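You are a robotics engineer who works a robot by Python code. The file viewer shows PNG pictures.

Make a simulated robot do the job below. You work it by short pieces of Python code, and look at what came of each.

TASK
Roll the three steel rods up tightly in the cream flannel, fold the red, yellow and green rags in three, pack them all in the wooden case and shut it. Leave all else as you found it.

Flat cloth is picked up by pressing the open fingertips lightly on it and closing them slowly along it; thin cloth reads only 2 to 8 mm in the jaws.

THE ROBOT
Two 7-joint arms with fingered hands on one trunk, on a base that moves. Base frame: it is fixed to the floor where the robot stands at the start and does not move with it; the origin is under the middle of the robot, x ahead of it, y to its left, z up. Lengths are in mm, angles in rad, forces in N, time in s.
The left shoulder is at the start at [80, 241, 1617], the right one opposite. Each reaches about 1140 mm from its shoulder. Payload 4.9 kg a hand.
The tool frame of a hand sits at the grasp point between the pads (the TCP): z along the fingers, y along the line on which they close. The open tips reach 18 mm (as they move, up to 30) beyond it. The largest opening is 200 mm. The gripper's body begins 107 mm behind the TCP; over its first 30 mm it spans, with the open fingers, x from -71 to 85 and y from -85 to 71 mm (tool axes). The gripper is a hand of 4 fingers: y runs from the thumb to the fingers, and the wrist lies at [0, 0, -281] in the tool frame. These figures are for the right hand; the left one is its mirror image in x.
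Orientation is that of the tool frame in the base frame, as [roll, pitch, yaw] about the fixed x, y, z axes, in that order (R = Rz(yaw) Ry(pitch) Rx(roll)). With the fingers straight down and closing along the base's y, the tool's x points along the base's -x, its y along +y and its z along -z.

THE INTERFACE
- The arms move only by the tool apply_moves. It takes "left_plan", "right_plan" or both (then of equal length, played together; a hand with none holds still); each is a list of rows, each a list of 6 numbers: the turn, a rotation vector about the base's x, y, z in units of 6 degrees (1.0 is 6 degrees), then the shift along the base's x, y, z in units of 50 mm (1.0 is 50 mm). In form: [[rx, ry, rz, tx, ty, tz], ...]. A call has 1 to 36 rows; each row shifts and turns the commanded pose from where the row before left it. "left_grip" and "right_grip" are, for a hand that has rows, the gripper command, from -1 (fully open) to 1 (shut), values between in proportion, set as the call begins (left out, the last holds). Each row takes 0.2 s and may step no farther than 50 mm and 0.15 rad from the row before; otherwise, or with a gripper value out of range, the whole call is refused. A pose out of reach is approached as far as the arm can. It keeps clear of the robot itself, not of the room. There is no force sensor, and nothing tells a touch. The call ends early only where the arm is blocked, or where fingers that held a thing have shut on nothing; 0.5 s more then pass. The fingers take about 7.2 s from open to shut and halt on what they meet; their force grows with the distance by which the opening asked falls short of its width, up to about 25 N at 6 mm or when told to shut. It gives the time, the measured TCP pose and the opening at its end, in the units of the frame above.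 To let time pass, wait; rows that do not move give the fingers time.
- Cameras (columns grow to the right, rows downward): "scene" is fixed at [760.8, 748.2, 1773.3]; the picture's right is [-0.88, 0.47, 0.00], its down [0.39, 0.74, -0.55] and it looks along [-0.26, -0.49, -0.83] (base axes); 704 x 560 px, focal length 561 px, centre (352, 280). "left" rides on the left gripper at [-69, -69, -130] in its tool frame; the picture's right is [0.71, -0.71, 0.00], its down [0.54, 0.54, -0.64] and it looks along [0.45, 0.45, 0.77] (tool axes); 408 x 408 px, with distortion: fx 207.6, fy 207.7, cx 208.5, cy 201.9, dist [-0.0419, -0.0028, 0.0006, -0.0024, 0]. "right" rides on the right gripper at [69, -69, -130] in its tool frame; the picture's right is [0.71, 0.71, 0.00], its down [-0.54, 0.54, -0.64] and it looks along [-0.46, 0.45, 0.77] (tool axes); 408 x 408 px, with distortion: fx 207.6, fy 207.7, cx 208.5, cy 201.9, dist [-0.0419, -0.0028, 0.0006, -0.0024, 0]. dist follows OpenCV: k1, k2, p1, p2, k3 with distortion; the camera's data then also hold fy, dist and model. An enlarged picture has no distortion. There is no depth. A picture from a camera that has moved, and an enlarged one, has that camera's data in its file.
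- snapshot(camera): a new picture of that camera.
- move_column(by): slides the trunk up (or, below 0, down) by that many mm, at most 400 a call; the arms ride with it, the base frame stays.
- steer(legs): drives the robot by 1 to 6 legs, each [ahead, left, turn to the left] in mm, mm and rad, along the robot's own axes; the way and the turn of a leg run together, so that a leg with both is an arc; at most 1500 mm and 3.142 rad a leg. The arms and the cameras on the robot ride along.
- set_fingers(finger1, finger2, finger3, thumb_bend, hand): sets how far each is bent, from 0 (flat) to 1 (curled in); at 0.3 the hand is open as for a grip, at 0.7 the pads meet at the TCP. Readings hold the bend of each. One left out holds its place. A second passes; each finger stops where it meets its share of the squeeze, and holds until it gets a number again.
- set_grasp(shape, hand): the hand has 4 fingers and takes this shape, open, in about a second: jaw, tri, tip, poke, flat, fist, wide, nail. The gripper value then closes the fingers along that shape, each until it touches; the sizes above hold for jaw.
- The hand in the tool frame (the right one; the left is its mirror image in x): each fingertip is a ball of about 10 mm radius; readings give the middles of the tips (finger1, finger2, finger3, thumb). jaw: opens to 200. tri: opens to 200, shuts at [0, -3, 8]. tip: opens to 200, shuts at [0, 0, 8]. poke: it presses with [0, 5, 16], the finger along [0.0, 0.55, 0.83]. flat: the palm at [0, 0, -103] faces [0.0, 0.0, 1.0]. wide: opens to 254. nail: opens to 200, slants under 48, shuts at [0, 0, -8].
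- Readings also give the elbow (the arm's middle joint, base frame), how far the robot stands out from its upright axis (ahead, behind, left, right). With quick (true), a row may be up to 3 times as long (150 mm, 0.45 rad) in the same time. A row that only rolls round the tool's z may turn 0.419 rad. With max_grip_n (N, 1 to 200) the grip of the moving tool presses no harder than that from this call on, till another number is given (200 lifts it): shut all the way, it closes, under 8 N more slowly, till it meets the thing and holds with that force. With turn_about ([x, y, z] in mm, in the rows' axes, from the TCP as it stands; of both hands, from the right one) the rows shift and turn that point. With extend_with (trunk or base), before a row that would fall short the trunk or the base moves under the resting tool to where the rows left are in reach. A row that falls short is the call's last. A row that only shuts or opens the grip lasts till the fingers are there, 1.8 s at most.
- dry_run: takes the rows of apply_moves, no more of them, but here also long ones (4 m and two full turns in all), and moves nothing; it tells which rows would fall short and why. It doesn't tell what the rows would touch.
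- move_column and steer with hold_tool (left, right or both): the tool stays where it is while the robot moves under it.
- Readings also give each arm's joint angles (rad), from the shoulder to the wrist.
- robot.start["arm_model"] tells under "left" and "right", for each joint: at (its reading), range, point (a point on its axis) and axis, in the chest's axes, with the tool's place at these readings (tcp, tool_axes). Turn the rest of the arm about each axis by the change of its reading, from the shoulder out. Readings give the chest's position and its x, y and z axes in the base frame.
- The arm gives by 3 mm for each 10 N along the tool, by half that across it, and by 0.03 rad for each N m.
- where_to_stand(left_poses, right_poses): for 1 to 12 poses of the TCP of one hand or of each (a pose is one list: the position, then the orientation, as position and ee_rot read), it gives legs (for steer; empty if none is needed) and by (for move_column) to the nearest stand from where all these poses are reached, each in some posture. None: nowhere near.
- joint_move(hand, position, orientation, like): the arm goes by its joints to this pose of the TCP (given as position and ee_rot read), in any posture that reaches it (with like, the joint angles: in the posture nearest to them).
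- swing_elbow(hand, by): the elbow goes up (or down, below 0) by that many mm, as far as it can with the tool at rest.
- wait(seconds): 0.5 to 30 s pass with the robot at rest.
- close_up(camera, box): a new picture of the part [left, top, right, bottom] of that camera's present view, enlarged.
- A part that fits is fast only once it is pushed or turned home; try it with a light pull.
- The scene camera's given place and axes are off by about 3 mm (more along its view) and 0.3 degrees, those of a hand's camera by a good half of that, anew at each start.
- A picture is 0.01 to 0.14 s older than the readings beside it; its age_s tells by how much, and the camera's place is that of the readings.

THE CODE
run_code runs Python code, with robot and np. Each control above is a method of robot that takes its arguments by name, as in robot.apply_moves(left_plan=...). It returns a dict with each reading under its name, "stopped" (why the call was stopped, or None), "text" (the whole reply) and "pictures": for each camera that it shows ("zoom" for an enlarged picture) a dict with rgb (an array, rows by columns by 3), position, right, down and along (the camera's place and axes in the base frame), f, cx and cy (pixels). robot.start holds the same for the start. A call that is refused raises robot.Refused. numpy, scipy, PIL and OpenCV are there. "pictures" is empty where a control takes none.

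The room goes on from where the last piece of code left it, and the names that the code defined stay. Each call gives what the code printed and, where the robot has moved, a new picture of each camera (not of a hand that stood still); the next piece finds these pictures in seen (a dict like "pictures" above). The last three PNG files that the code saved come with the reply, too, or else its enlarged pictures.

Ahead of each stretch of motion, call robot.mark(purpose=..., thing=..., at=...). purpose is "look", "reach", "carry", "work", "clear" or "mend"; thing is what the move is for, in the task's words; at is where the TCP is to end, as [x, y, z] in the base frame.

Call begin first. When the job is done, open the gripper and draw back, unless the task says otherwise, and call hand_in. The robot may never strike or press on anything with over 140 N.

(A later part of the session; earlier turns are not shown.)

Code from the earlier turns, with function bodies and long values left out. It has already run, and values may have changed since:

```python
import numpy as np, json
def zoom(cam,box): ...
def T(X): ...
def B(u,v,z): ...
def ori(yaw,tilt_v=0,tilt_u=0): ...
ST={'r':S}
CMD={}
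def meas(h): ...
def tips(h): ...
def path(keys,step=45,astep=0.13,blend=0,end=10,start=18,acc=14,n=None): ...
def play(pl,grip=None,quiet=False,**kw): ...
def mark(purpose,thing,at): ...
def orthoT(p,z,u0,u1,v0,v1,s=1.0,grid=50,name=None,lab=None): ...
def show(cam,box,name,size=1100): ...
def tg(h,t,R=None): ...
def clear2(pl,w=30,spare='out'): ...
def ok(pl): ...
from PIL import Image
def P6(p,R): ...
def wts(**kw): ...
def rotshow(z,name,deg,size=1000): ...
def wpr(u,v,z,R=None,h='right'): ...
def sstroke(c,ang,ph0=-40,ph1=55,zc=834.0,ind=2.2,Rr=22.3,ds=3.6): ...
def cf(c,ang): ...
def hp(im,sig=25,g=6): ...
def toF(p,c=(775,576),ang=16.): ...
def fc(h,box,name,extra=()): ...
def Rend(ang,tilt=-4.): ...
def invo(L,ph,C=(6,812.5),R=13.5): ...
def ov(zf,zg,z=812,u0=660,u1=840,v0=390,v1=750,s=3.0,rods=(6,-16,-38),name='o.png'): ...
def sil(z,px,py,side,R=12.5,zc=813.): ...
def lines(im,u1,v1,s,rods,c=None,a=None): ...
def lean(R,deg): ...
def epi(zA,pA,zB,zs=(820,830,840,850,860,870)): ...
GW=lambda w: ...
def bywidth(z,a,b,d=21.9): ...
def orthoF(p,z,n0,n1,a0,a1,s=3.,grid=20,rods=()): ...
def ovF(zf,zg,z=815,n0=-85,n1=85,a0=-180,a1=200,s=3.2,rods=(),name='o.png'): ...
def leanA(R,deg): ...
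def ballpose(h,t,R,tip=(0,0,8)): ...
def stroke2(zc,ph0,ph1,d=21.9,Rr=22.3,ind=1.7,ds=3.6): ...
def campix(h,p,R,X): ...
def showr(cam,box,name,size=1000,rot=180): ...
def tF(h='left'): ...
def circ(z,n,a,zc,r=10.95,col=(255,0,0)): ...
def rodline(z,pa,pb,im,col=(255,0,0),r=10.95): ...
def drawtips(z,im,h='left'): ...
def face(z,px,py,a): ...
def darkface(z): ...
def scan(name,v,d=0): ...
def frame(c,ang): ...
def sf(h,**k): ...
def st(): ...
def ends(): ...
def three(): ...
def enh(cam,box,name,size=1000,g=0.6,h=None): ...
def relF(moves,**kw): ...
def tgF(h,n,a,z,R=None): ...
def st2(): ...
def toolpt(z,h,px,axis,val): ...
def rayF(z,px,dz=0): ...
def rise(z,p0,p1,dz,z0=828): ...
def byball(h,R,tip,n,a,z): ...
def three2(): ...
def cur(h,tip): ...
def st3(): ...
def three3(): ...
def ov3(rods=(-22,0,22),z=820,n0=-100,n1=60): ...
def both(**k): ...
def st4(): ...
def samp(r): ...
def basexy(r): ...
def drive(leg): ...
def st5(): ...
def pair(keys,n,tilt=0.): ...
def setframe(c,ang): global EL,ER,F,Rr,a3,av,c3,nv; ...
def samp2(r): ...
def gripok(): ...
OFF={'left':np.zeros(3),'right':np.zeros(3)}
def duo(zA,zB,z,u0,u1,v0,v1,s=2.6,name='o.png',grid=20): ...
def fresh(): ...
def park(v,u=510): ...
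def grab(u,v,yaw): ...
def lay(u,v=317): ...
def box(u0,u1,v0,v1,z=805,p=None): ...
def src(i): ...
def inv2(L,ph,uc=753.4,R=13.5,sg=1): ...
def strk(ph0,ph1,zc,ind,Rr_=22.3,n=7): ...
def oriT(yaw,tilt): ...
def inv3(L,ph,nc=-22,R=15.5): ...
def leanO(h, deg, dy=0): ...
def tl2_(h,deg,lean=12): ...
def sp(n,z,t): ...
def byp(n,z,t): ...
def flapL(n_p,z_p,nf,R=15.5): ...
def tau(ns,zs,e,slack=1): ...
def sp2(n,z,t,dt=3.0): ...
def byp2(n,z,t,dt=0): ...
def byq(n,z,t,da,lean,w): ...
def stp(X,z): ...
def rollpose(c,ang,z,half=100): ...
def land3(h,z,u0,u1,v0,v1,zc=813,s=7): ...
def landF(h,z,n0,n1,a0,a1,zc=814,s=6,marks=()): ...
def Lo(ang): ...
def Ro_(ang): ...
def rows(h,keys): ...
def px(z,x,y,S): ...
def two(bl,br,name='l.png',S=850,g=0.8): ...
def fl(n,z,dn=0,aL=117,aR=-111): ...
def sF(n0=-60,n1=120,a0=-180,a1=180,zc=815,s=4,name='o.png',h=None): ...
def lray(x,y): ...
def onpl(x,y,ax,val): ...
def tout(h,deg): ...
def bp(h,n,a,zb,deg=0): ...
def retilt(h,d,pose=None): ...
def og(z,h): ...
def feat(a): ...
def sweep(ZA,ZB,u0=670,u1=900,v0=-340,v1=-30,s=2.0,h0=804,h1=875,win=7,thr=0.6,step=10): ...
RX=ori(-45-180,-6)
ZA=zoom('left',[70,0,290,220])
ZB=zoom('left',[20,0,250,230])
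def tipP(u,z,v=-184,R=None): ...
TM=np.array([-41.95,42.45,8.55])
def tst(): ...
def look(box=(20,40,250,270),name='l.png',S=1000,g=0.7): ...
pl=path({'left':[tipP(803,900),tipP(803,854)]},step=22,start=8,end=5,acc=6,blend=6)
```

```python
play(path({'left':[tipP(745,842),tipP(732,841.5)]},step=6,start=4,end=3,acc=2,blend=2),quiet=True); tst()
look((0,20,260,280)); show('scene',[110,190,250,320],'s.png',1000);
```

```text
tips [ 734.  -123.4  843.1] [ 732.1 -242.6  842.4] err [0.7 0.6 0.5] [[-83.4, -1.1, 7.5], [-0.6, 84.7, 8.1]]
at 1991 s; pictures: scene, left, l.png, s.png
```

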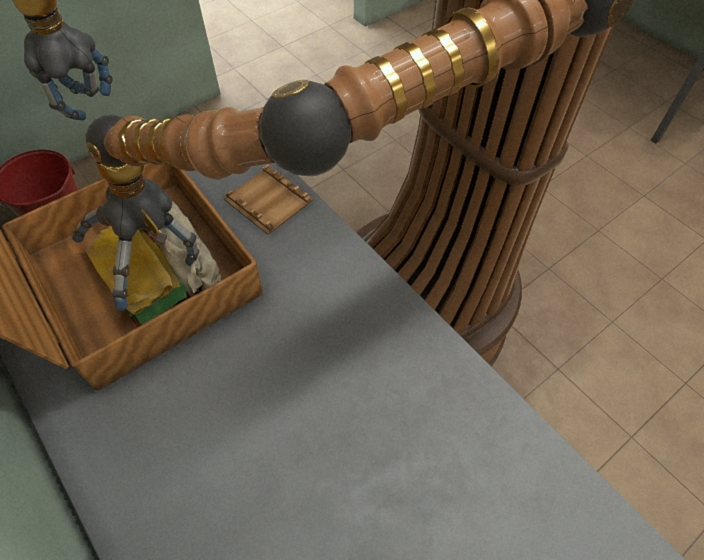

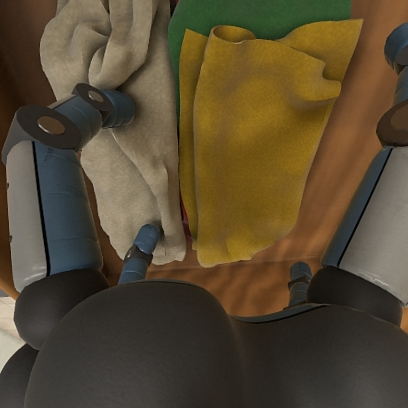

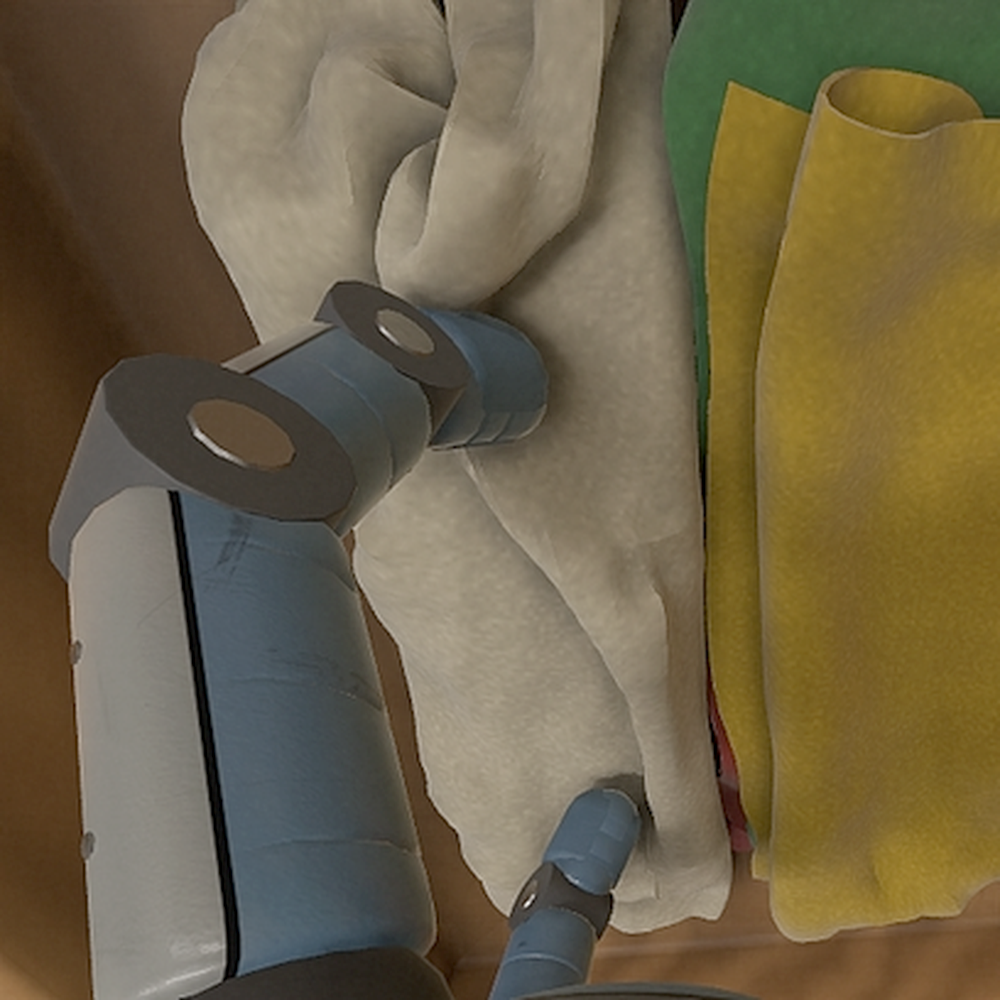

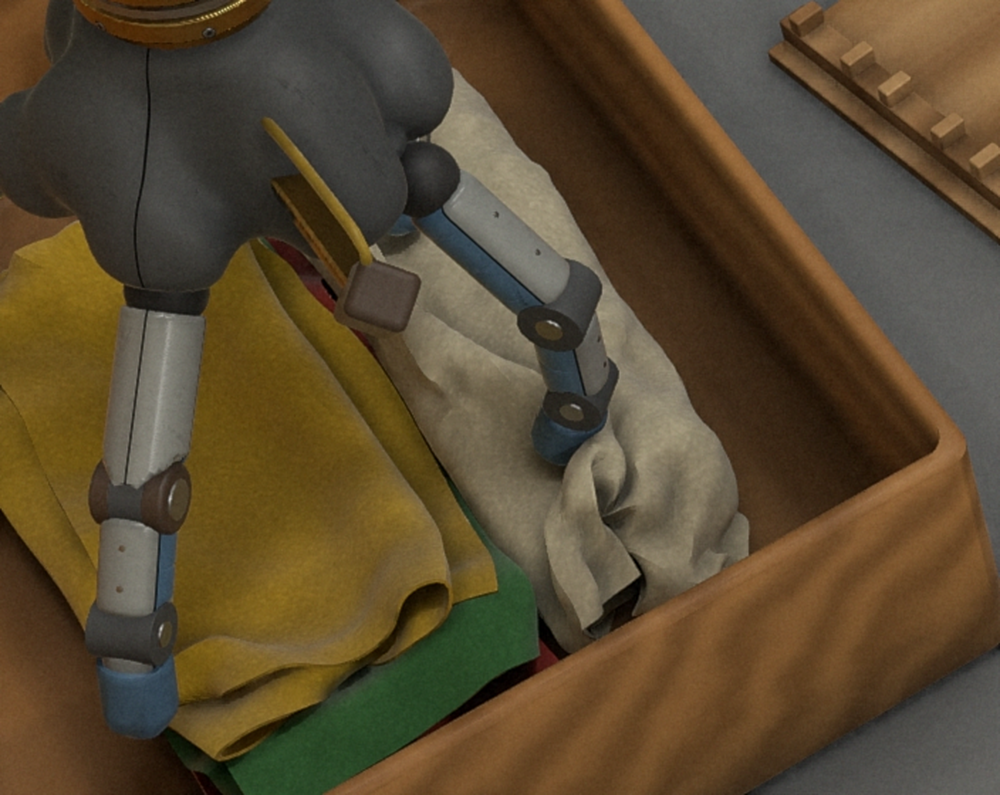

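```python
RX=ori(-45-180,-6,1.2)
t1=[T(RX.apply(q)) for q in ([-83.3,0.2,9.0],[-0.6,84.7,8.1])]; print(t1[0][2]-t1[1][2])
if t1[0][2]<t1[1][2]: RX=ori(-45-180,-6,-1.2)
play(path({'left':[tipP(730,839.3),tipP(712,839.0)]},step=5,start=3,end=3,acc=2,blend=1),quiet=True); tst()
z=look((0,0,270,280)); show('scene',[110,190,250,320],'s.png',1000);
orthoT(z,828,650,820,-340,-60,s=4,grid=10).point(lambda x:int(255*(x/255)**0.7)).save('o.png')
```

```text
1.7141261660383105
tips [ 714.4 -123.3  843.7] [ 711.9 -242.4  840. ] err [0.9 0.4 2. ] [[-83.4, -1.1, 7.5], [-0.6, 84.7, 8.1]]
at 1993 s; pictures: scene, left, l.png, s.png, o.png
```

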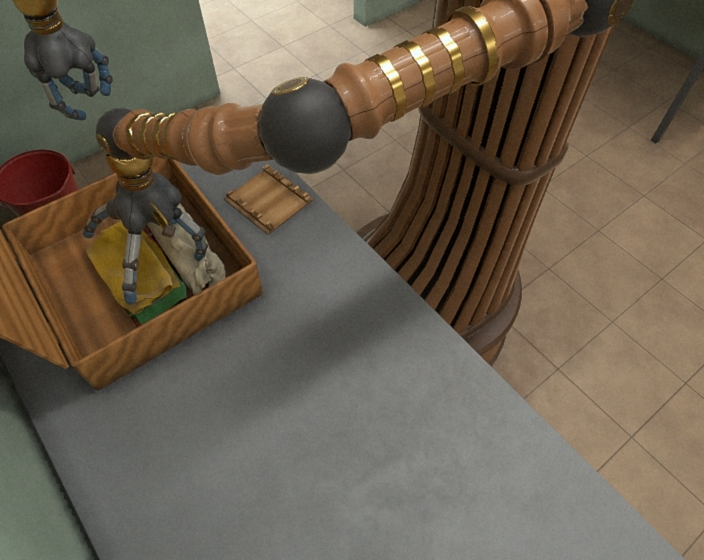

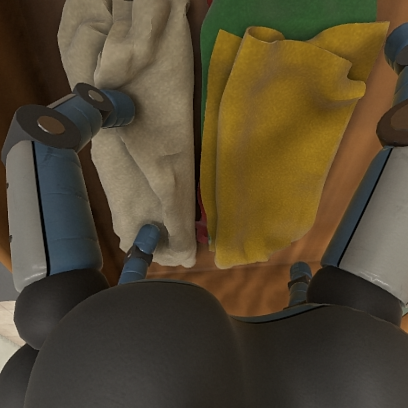

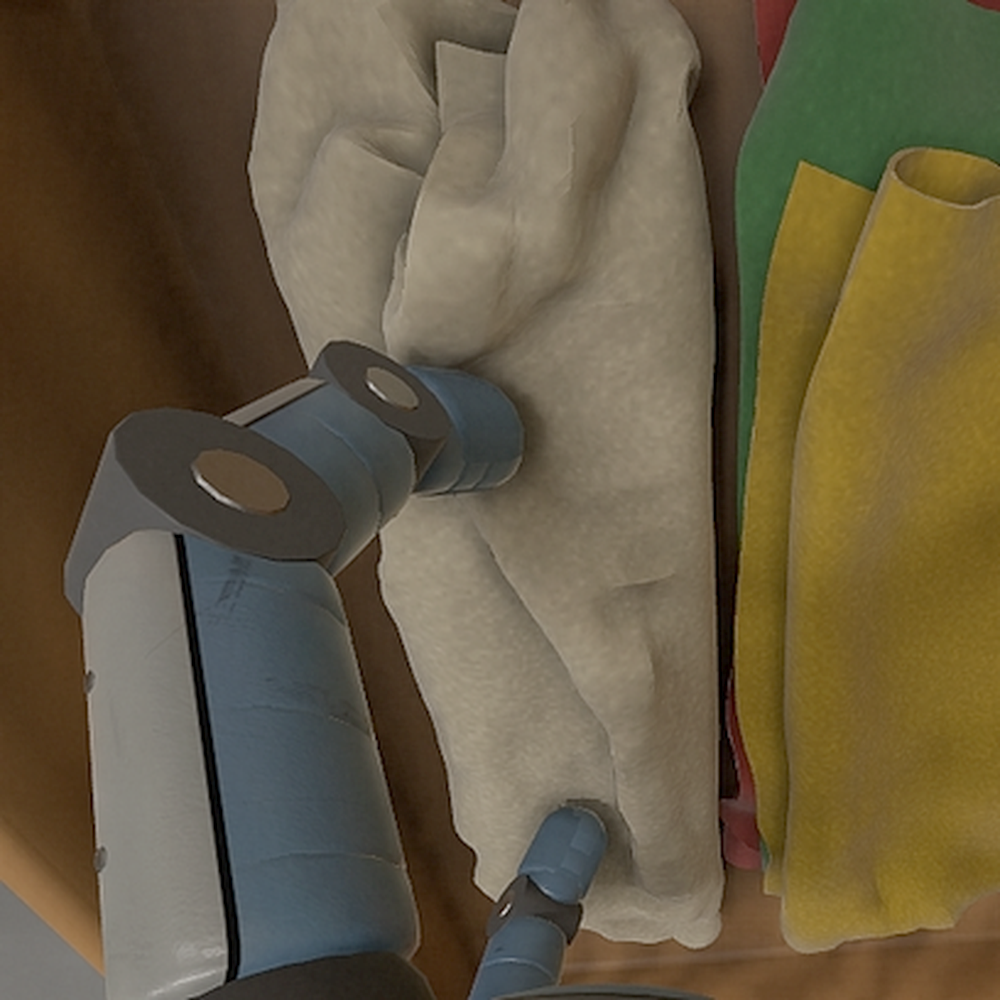

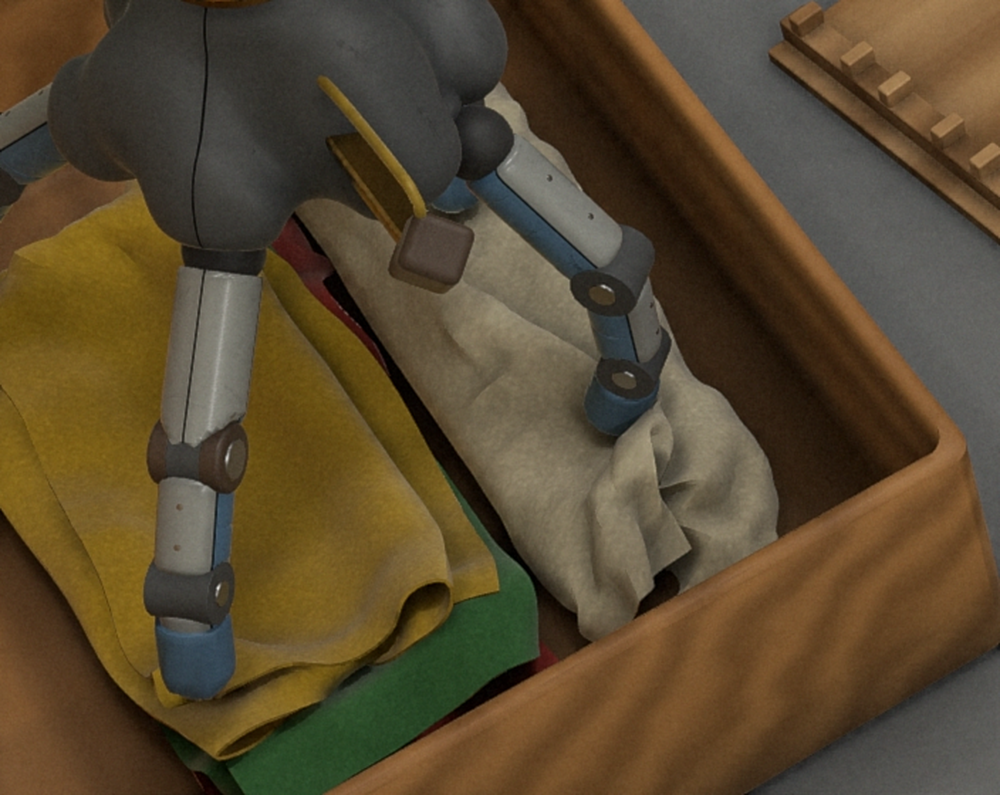

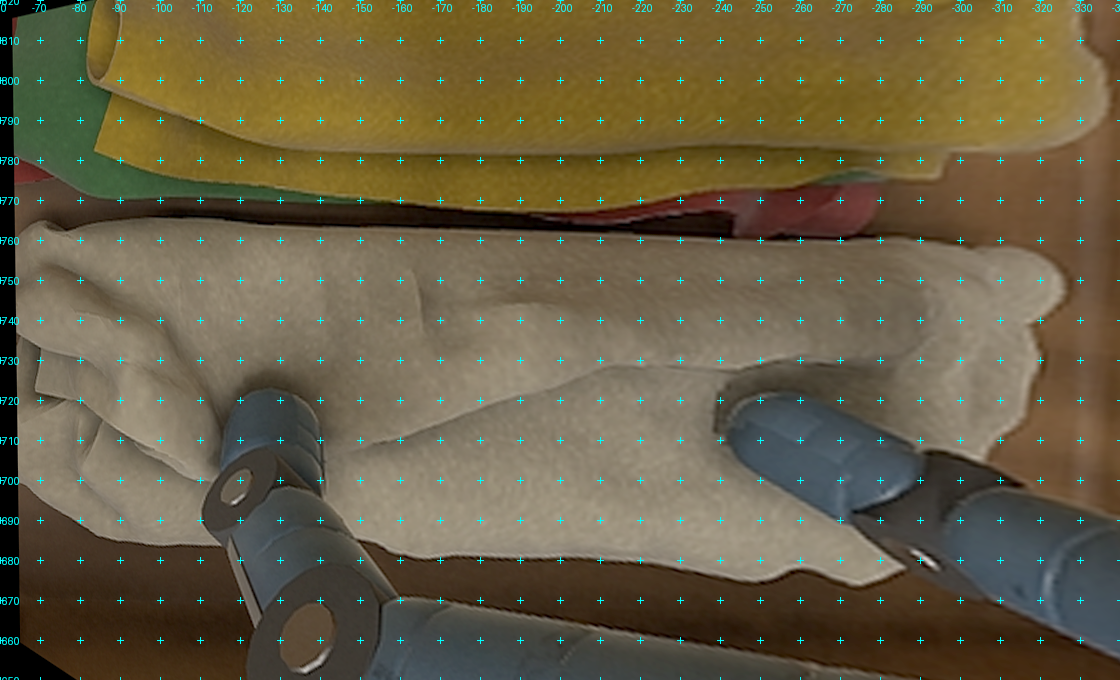

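```python
play(path({'left':[tipP(700,838)]},step=5,start=3,end=3,acc=2),quiet=True); tst()
play(path({'left':[tipP(688,836)]},step=5,start=3,end=3,acc=2),quiet=True); tst()
z=look((0,0,300,280)); show('scene',[110,190,250,320],'s.png',1000);
orthoT(z,828,640,810,-340,-60,s=4,grid=10).point(lambda x:int(255*(x/255)**0.7)).save('o.png')
```

```text
tips [ 702.3 -123.4  844. ] [ 700.9 -243.2  841.2] err [0.9 0.4 3.2] [[-83.4, -1.1, 7.5], [0.5, 84.4, 7.6]]
tips [ 687.8 -125.1  843. ] [ 687.6 -242.4  841.4] err [ 0.5 -1.   5.1] [[-84.8, 0.2, 7.7], [-2.1, 83.4, 8.2]]
at 1996 s; pictures: scene, left, l.png, s.png, o.png
```

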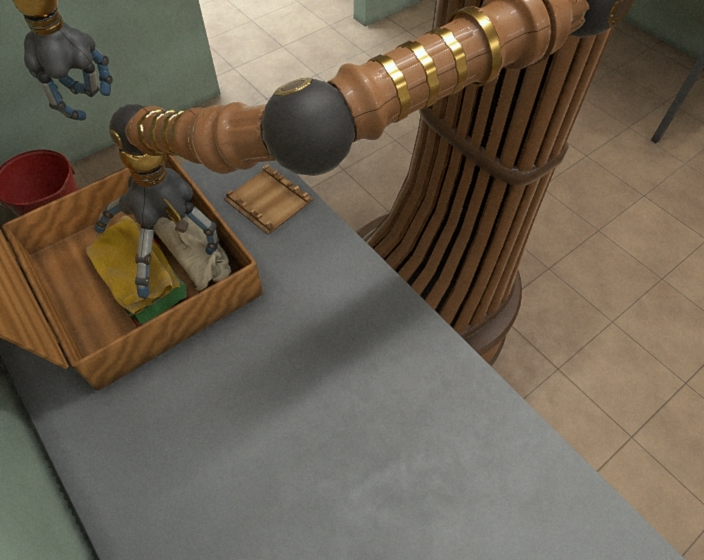

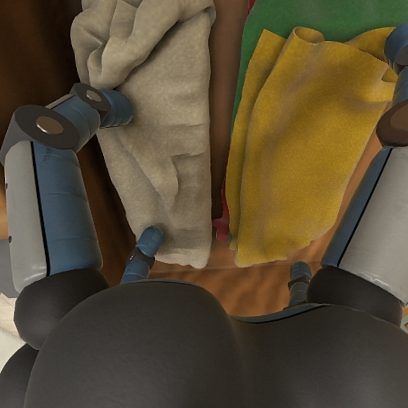

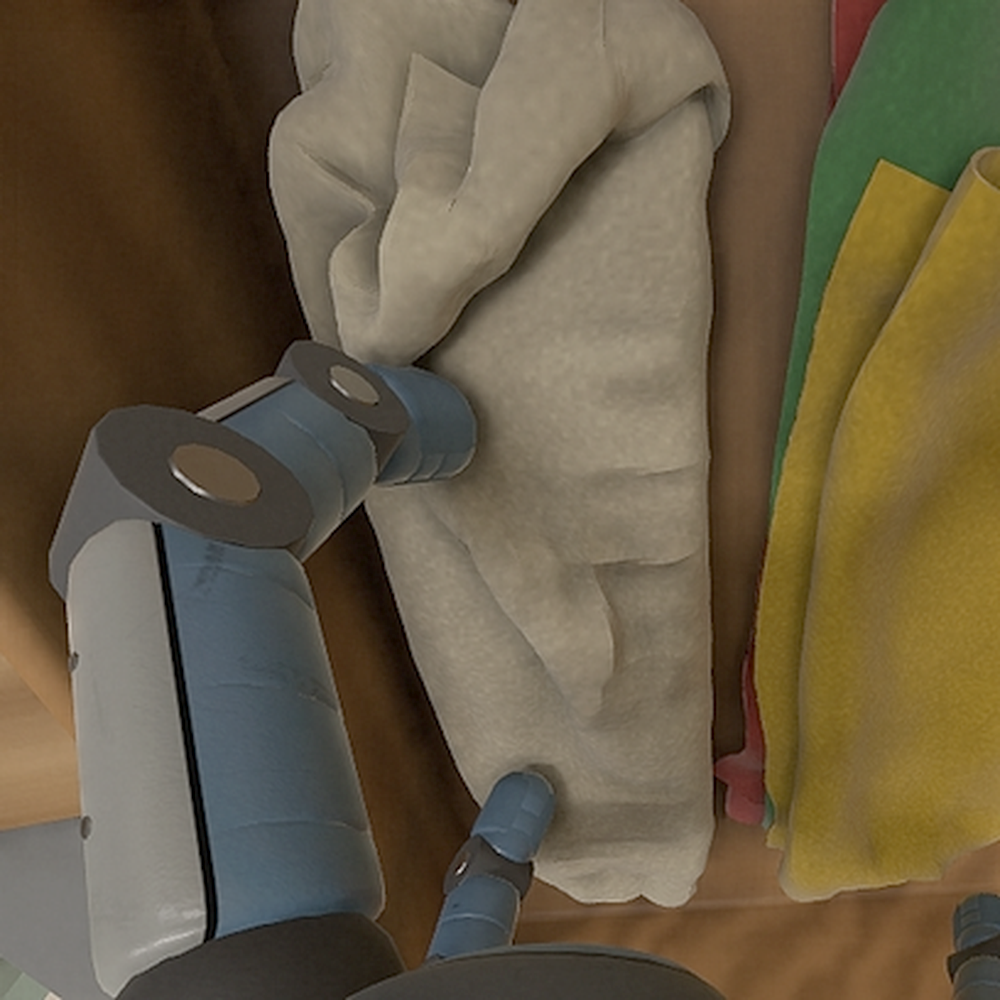

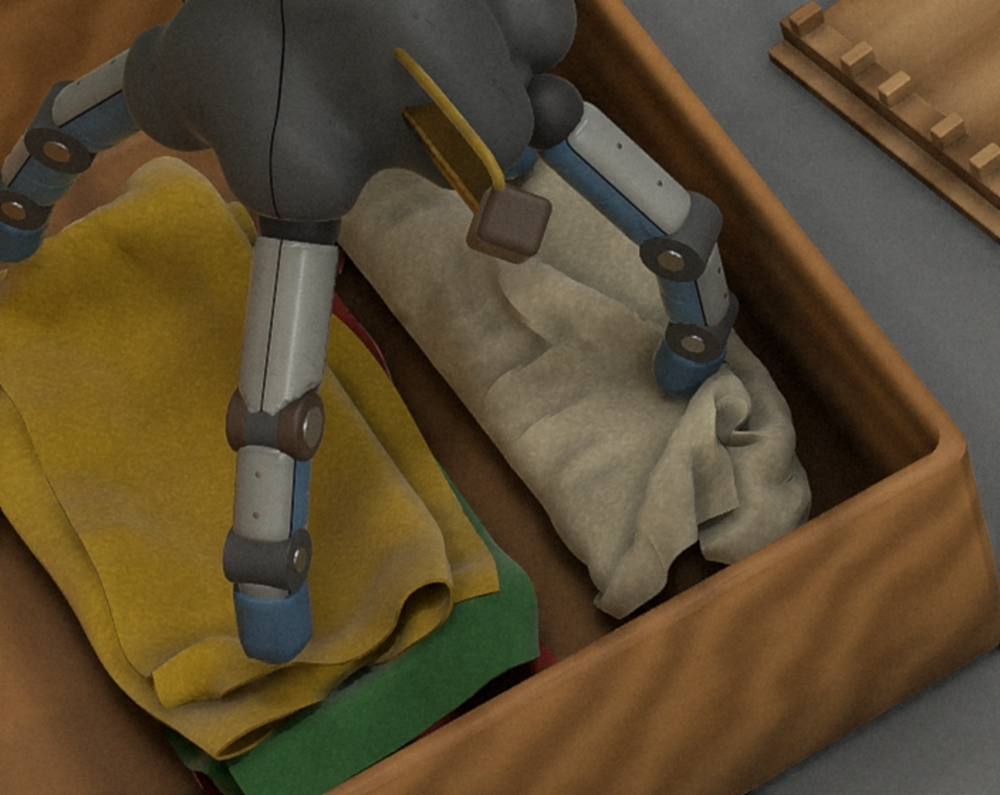

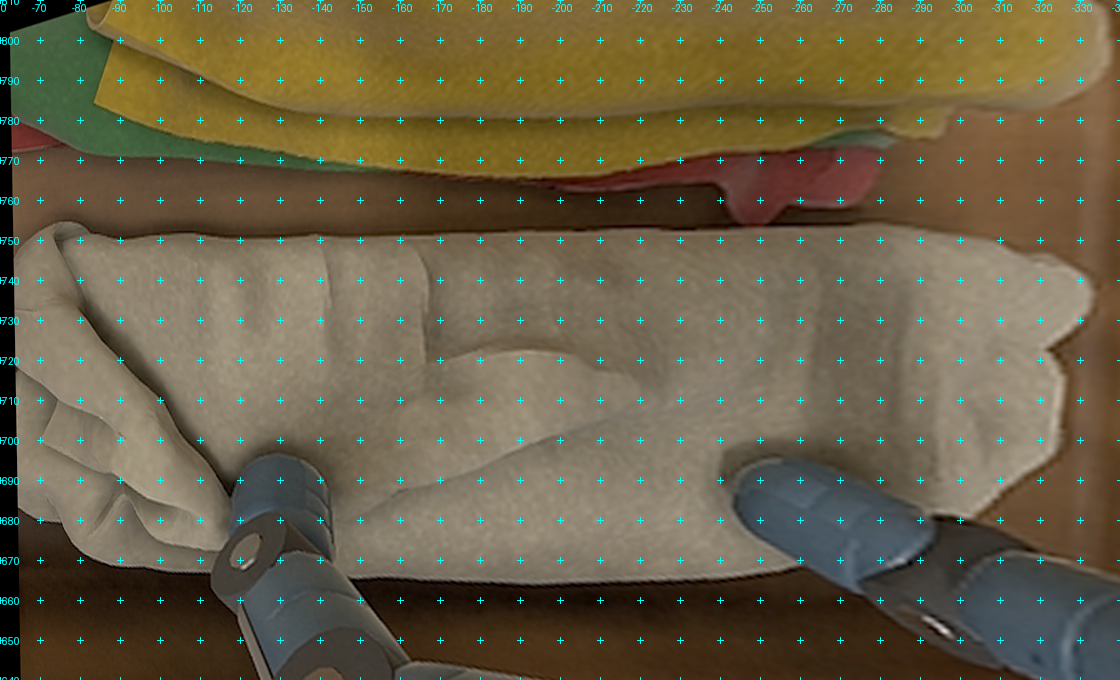

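```python
play(path({'left':[tipP(688,850),tipP(696,872)]},step=12,start=6,end=6,acc=5),quiet=True)
ST['r']=robot.set_fingers(hand='left',finger1=0.27,finger2=0.27); ST['r']=robot.wait(seconds=0.6)
ft=np.array(ST['r']['left_fingertips']); print(ft); TM=(ft[0]+ft[1])/2
RX=ori(-45-180,-6,0.0); d=T(RX.apply(ft[0]-ft[1]))[2]; sg=np.sign(T(ori(-225,-6,1).apply(ft[0]-ft[1]))[2]-d); RX=ori(-225,-6,sg*(1.7-d)/2.86); print(T(RX.apply(ft[0]-ft[1])))
pl=path({'left':[tipP(740,868,-183),tipP(751,853,-183)]},step=16,start=8,end=5,acc=5,blend=5)
if ok(pl): play(pl,quiet=True); fresh(); tst()
z=look((0,0,300,280)); show('scene',[130,190,260,320],'s.png',1000);
orthoT(z,828,640,810,-340,-50,s=4,grid=10).point(lambda x:int(255*(x/255)**0.7)).save('o.png')
```

```text
[[-113.9   -0.4    6.3]
 [   0.5  112.1    6.1]
 [ 140.1    0.5  -10.1]
 [   0.5 -138.9  -10.8]]
[ -1.3 160.4   1.7]
tips [ 749.2 -102.1  855.2] [ 750.6 -264.2  852.4] err [0. 0. 0.] [[-115.0, 0.4, 6.0], [0.8, 113.8, 6.2]]
at 2002 s; pictures: scene, left, l.png, s.png, o.png
```

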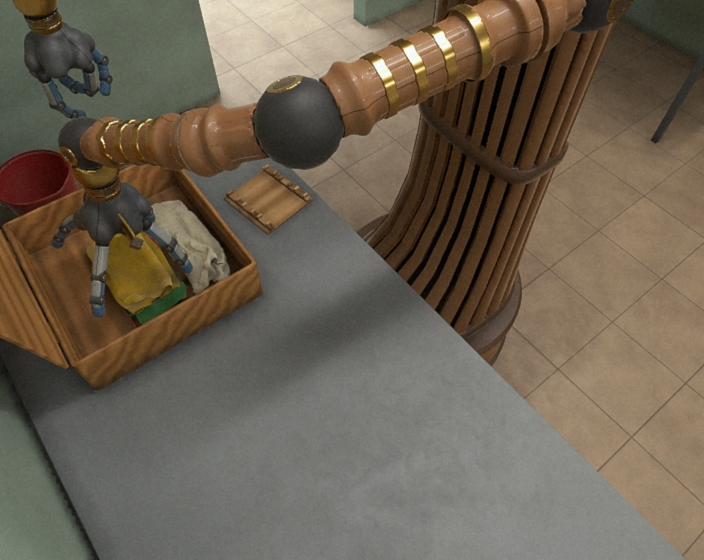

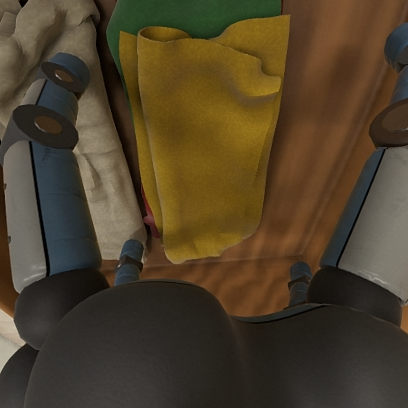

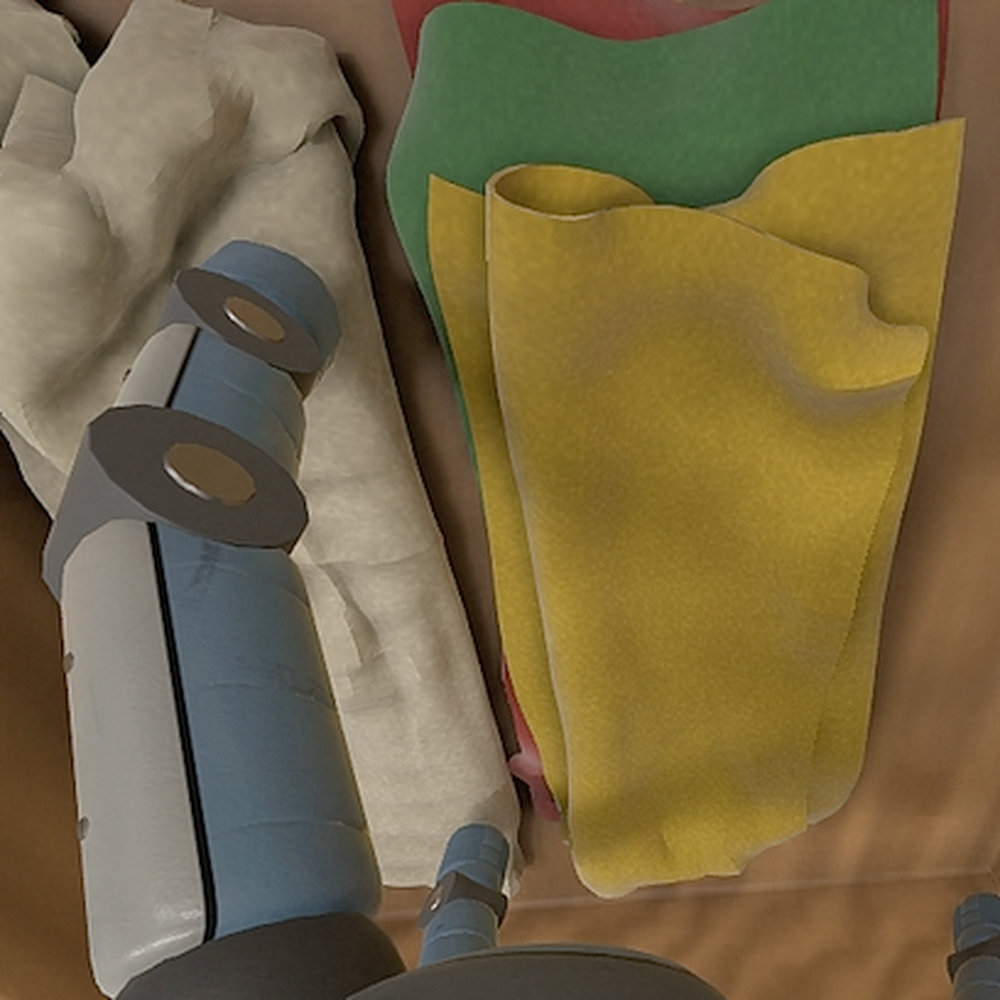

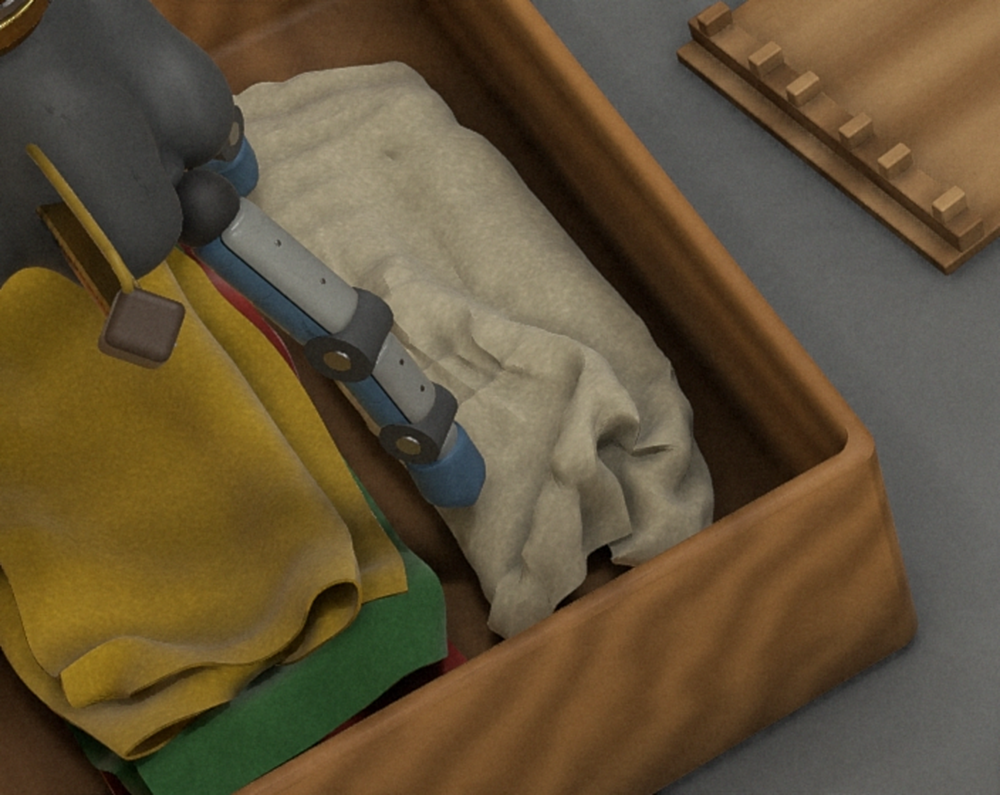

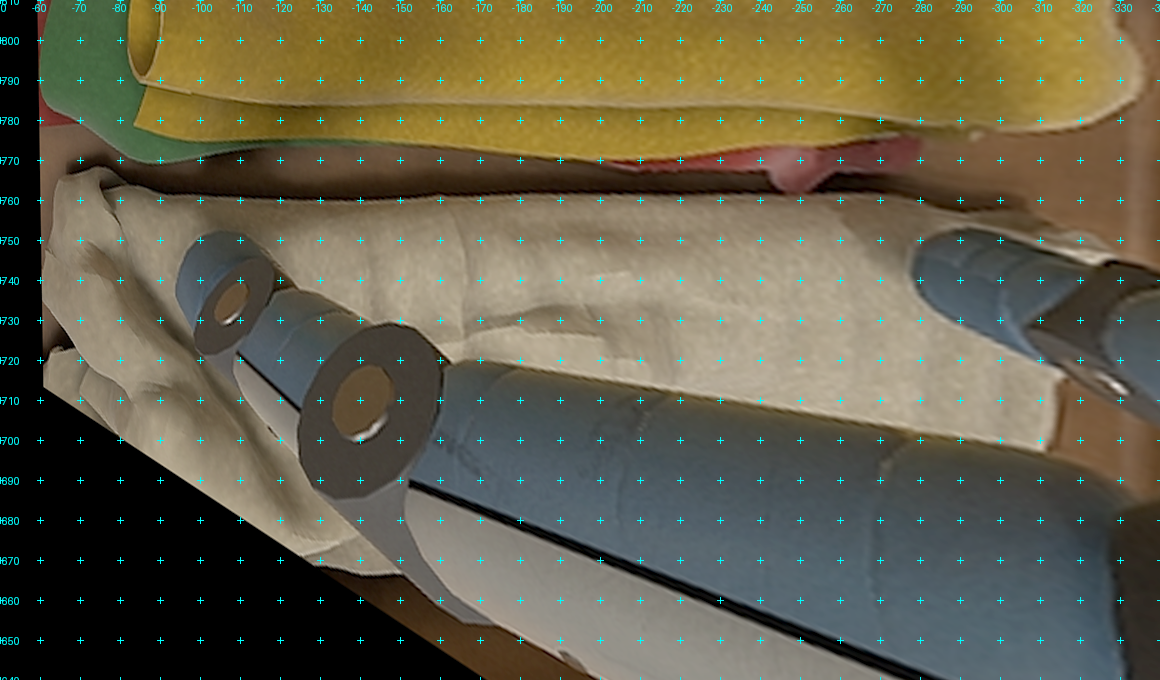

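```python
ft=np.array(ST['r']['left_fingertips']); TM=(ft[0]+ft[1])/2
D_,ind,zc,uc=22.5,2.6,820.8,744.0
pts=[]
for ph in np.radians(np.linspace(-25,26,9)):
    pts.append((uc-D_*(ph-np.radians(-25))-D_*np.sin(ph),zc+D_*np.cos(ph)-ind))
print(np.round(pts,1).tolist())
mark('work','cream flannel: tighten the roll',B(690,-183,845))
play(path({'left':[tipP(755,845,-183),tipP(*pts[0],-183)]},step=6,start=4,end=3,acc=2),quiet=True); tst()
play({'left':[tipP(u,z,-183) for u,z in pts[1:]]},quiet=True); tst()
z=look((0,0,300,280)); show('scene',[130,190,260,320],'s.png',1000);
orthoT(z,822,640,810,-340,-50,s=4,grid=10).point(lambda x:int(255*(x/255)**0.7)).save('o.png')
```

```text
[[753.5, 838.6], [748.7, 839.5], [743.8, 840.2], [738.8, 840.6], [733.8, 840.7], [728.8, 840.5], [723.8, 840.1], [718.9, 839.4], [714.1, 838.4]]
tips [ 753.5 -101.3  839.6] [ 753.5 -264.1  837.8] err [0.6 0.5 0. ] [[-115.0, 0.4, 6.0], [0.5, 115.2, 5.8]]
tips [ 713.6 -101.5  841. ] [ 714.  -264.3  839. ] err [0.4 0.4 1.1] [[-115.0, 0.4, 6.0], [0.5, 115.2, 5.8]]
at 2006 s; pictures: scene, left, l.png, s.png, o.png
```

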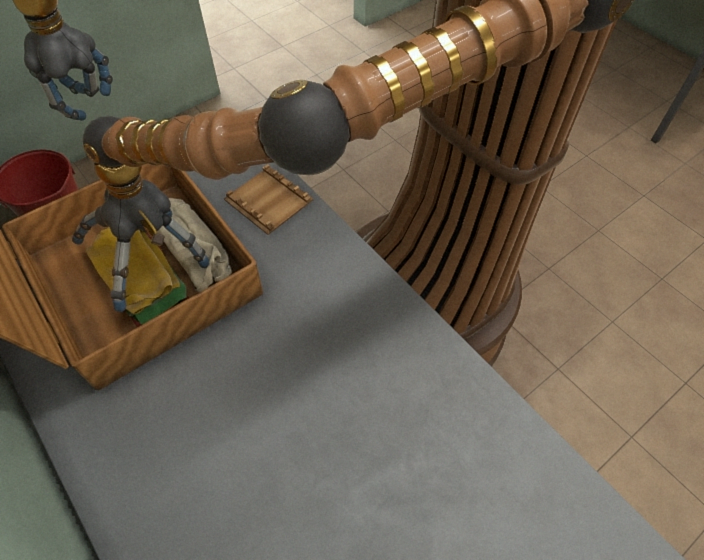

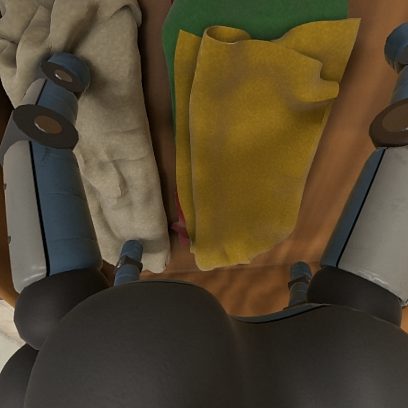

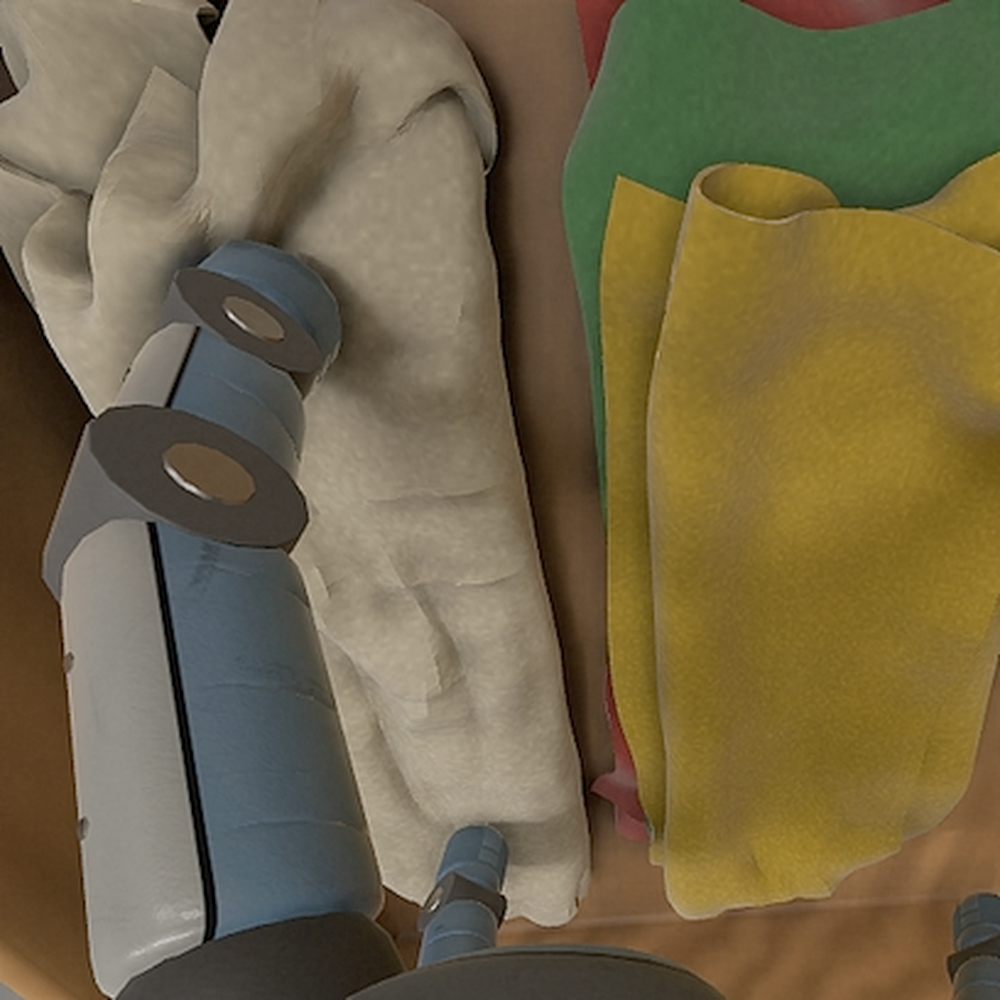

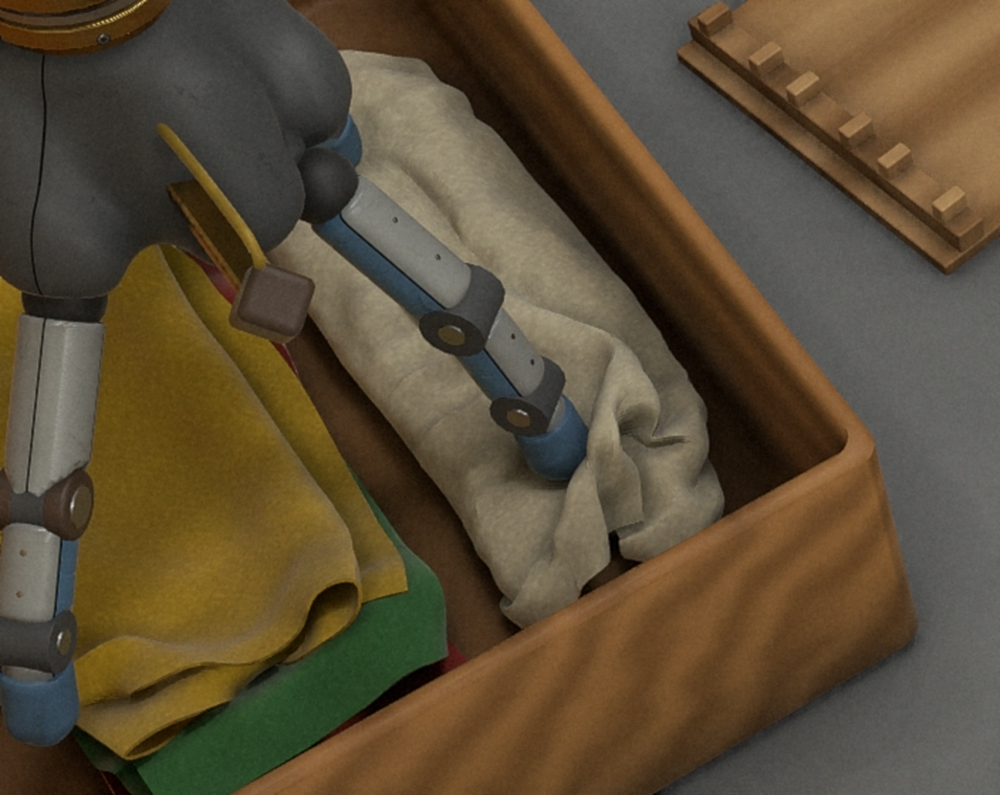

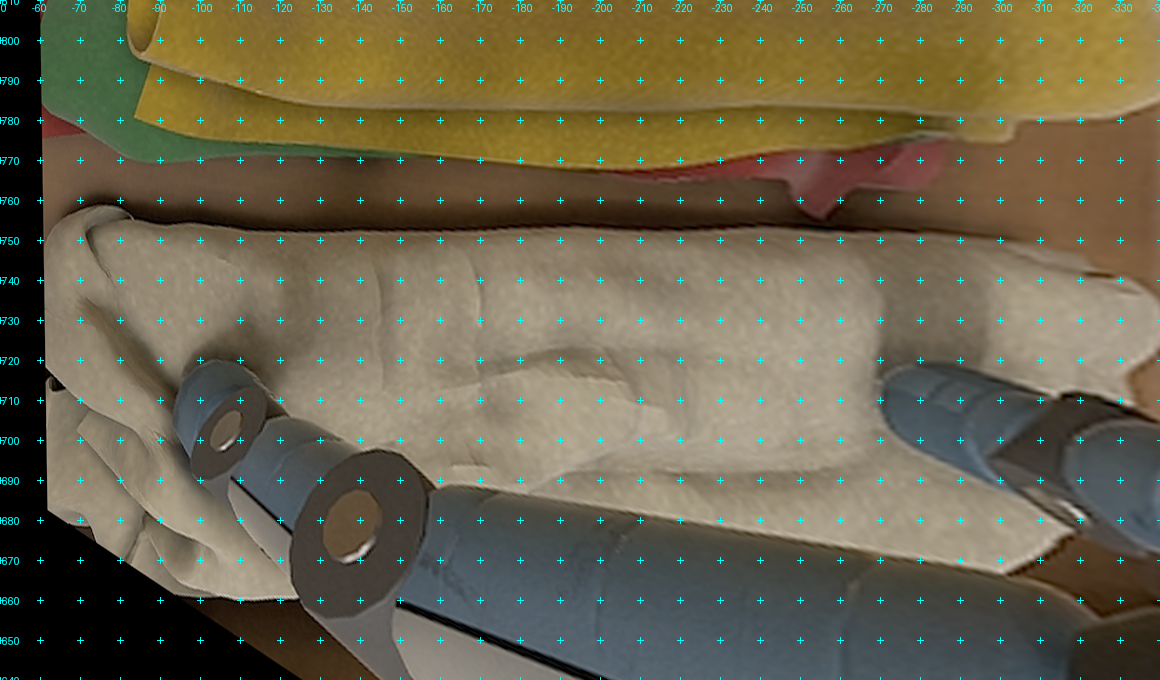

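```python
D_,ind,zc,uc=21.3,5.0,819.8,741.5
pts=[(uc-D_*(ph-np.radians(-58))-D_*np.sin(ph),zc+D_*np.cos(ph)-ind*np.cos(ph)**2) for ph in np.radians(np.linspace(-58,20,14))]
print(np.round(pts,1).tolist())
pl=path({'left':[tipP(716,856,-183),tipP(760,856,-183),tipP(765,840,-183),tipP(763,830.5,-183)]},step=14,start=6,end=3,acc=4,blend=4)
if ok(pl):
    play(pl,quiet=True); tst()
    play({'left':[tipP(u,z,-183) for u,z in pts[:9]]},quiet=True); tst()
z=look((0,0,300,280)); show('scene',[130,190,260,320],'s.png',1000);
orthoT(z,822,640,810,-340,-50,s=4,grid=10).point(lambda x:int(255*(x/255)**0.7)).save('o.png')
```

```text
[[759.6, 829.7], [756.1, 831.0], [752.4, 832.2], [748.5, 833.2], [744.5, 834.0], [740.3, 834.7], [736.1, 835.3], [731.8, 835.7], [727.4, 835.9], [722.9, 836.1], [718.5, 836.1], [714.0, 836.0], [709.6, 835.8], [705.2, 835.4]]
tips [ 762.7 -102.1  831.3] [ 762.8 -264.9  829.2] err [ 0.4 -0.3 -0.5] [[-115.0, 0.4, 6.0], [0.5, 115.2, 5.8]]
tips [ 728.2 -102.3  839.3] [ 727.8 -263.2  838.5] err [0.2 0.1 1.7] [[-113.5, -0.5, 6.3], [-0.1, 113.6, 4.9]]
at 2011 s; pictures: scene, left, l.png, s.png, o.png
```

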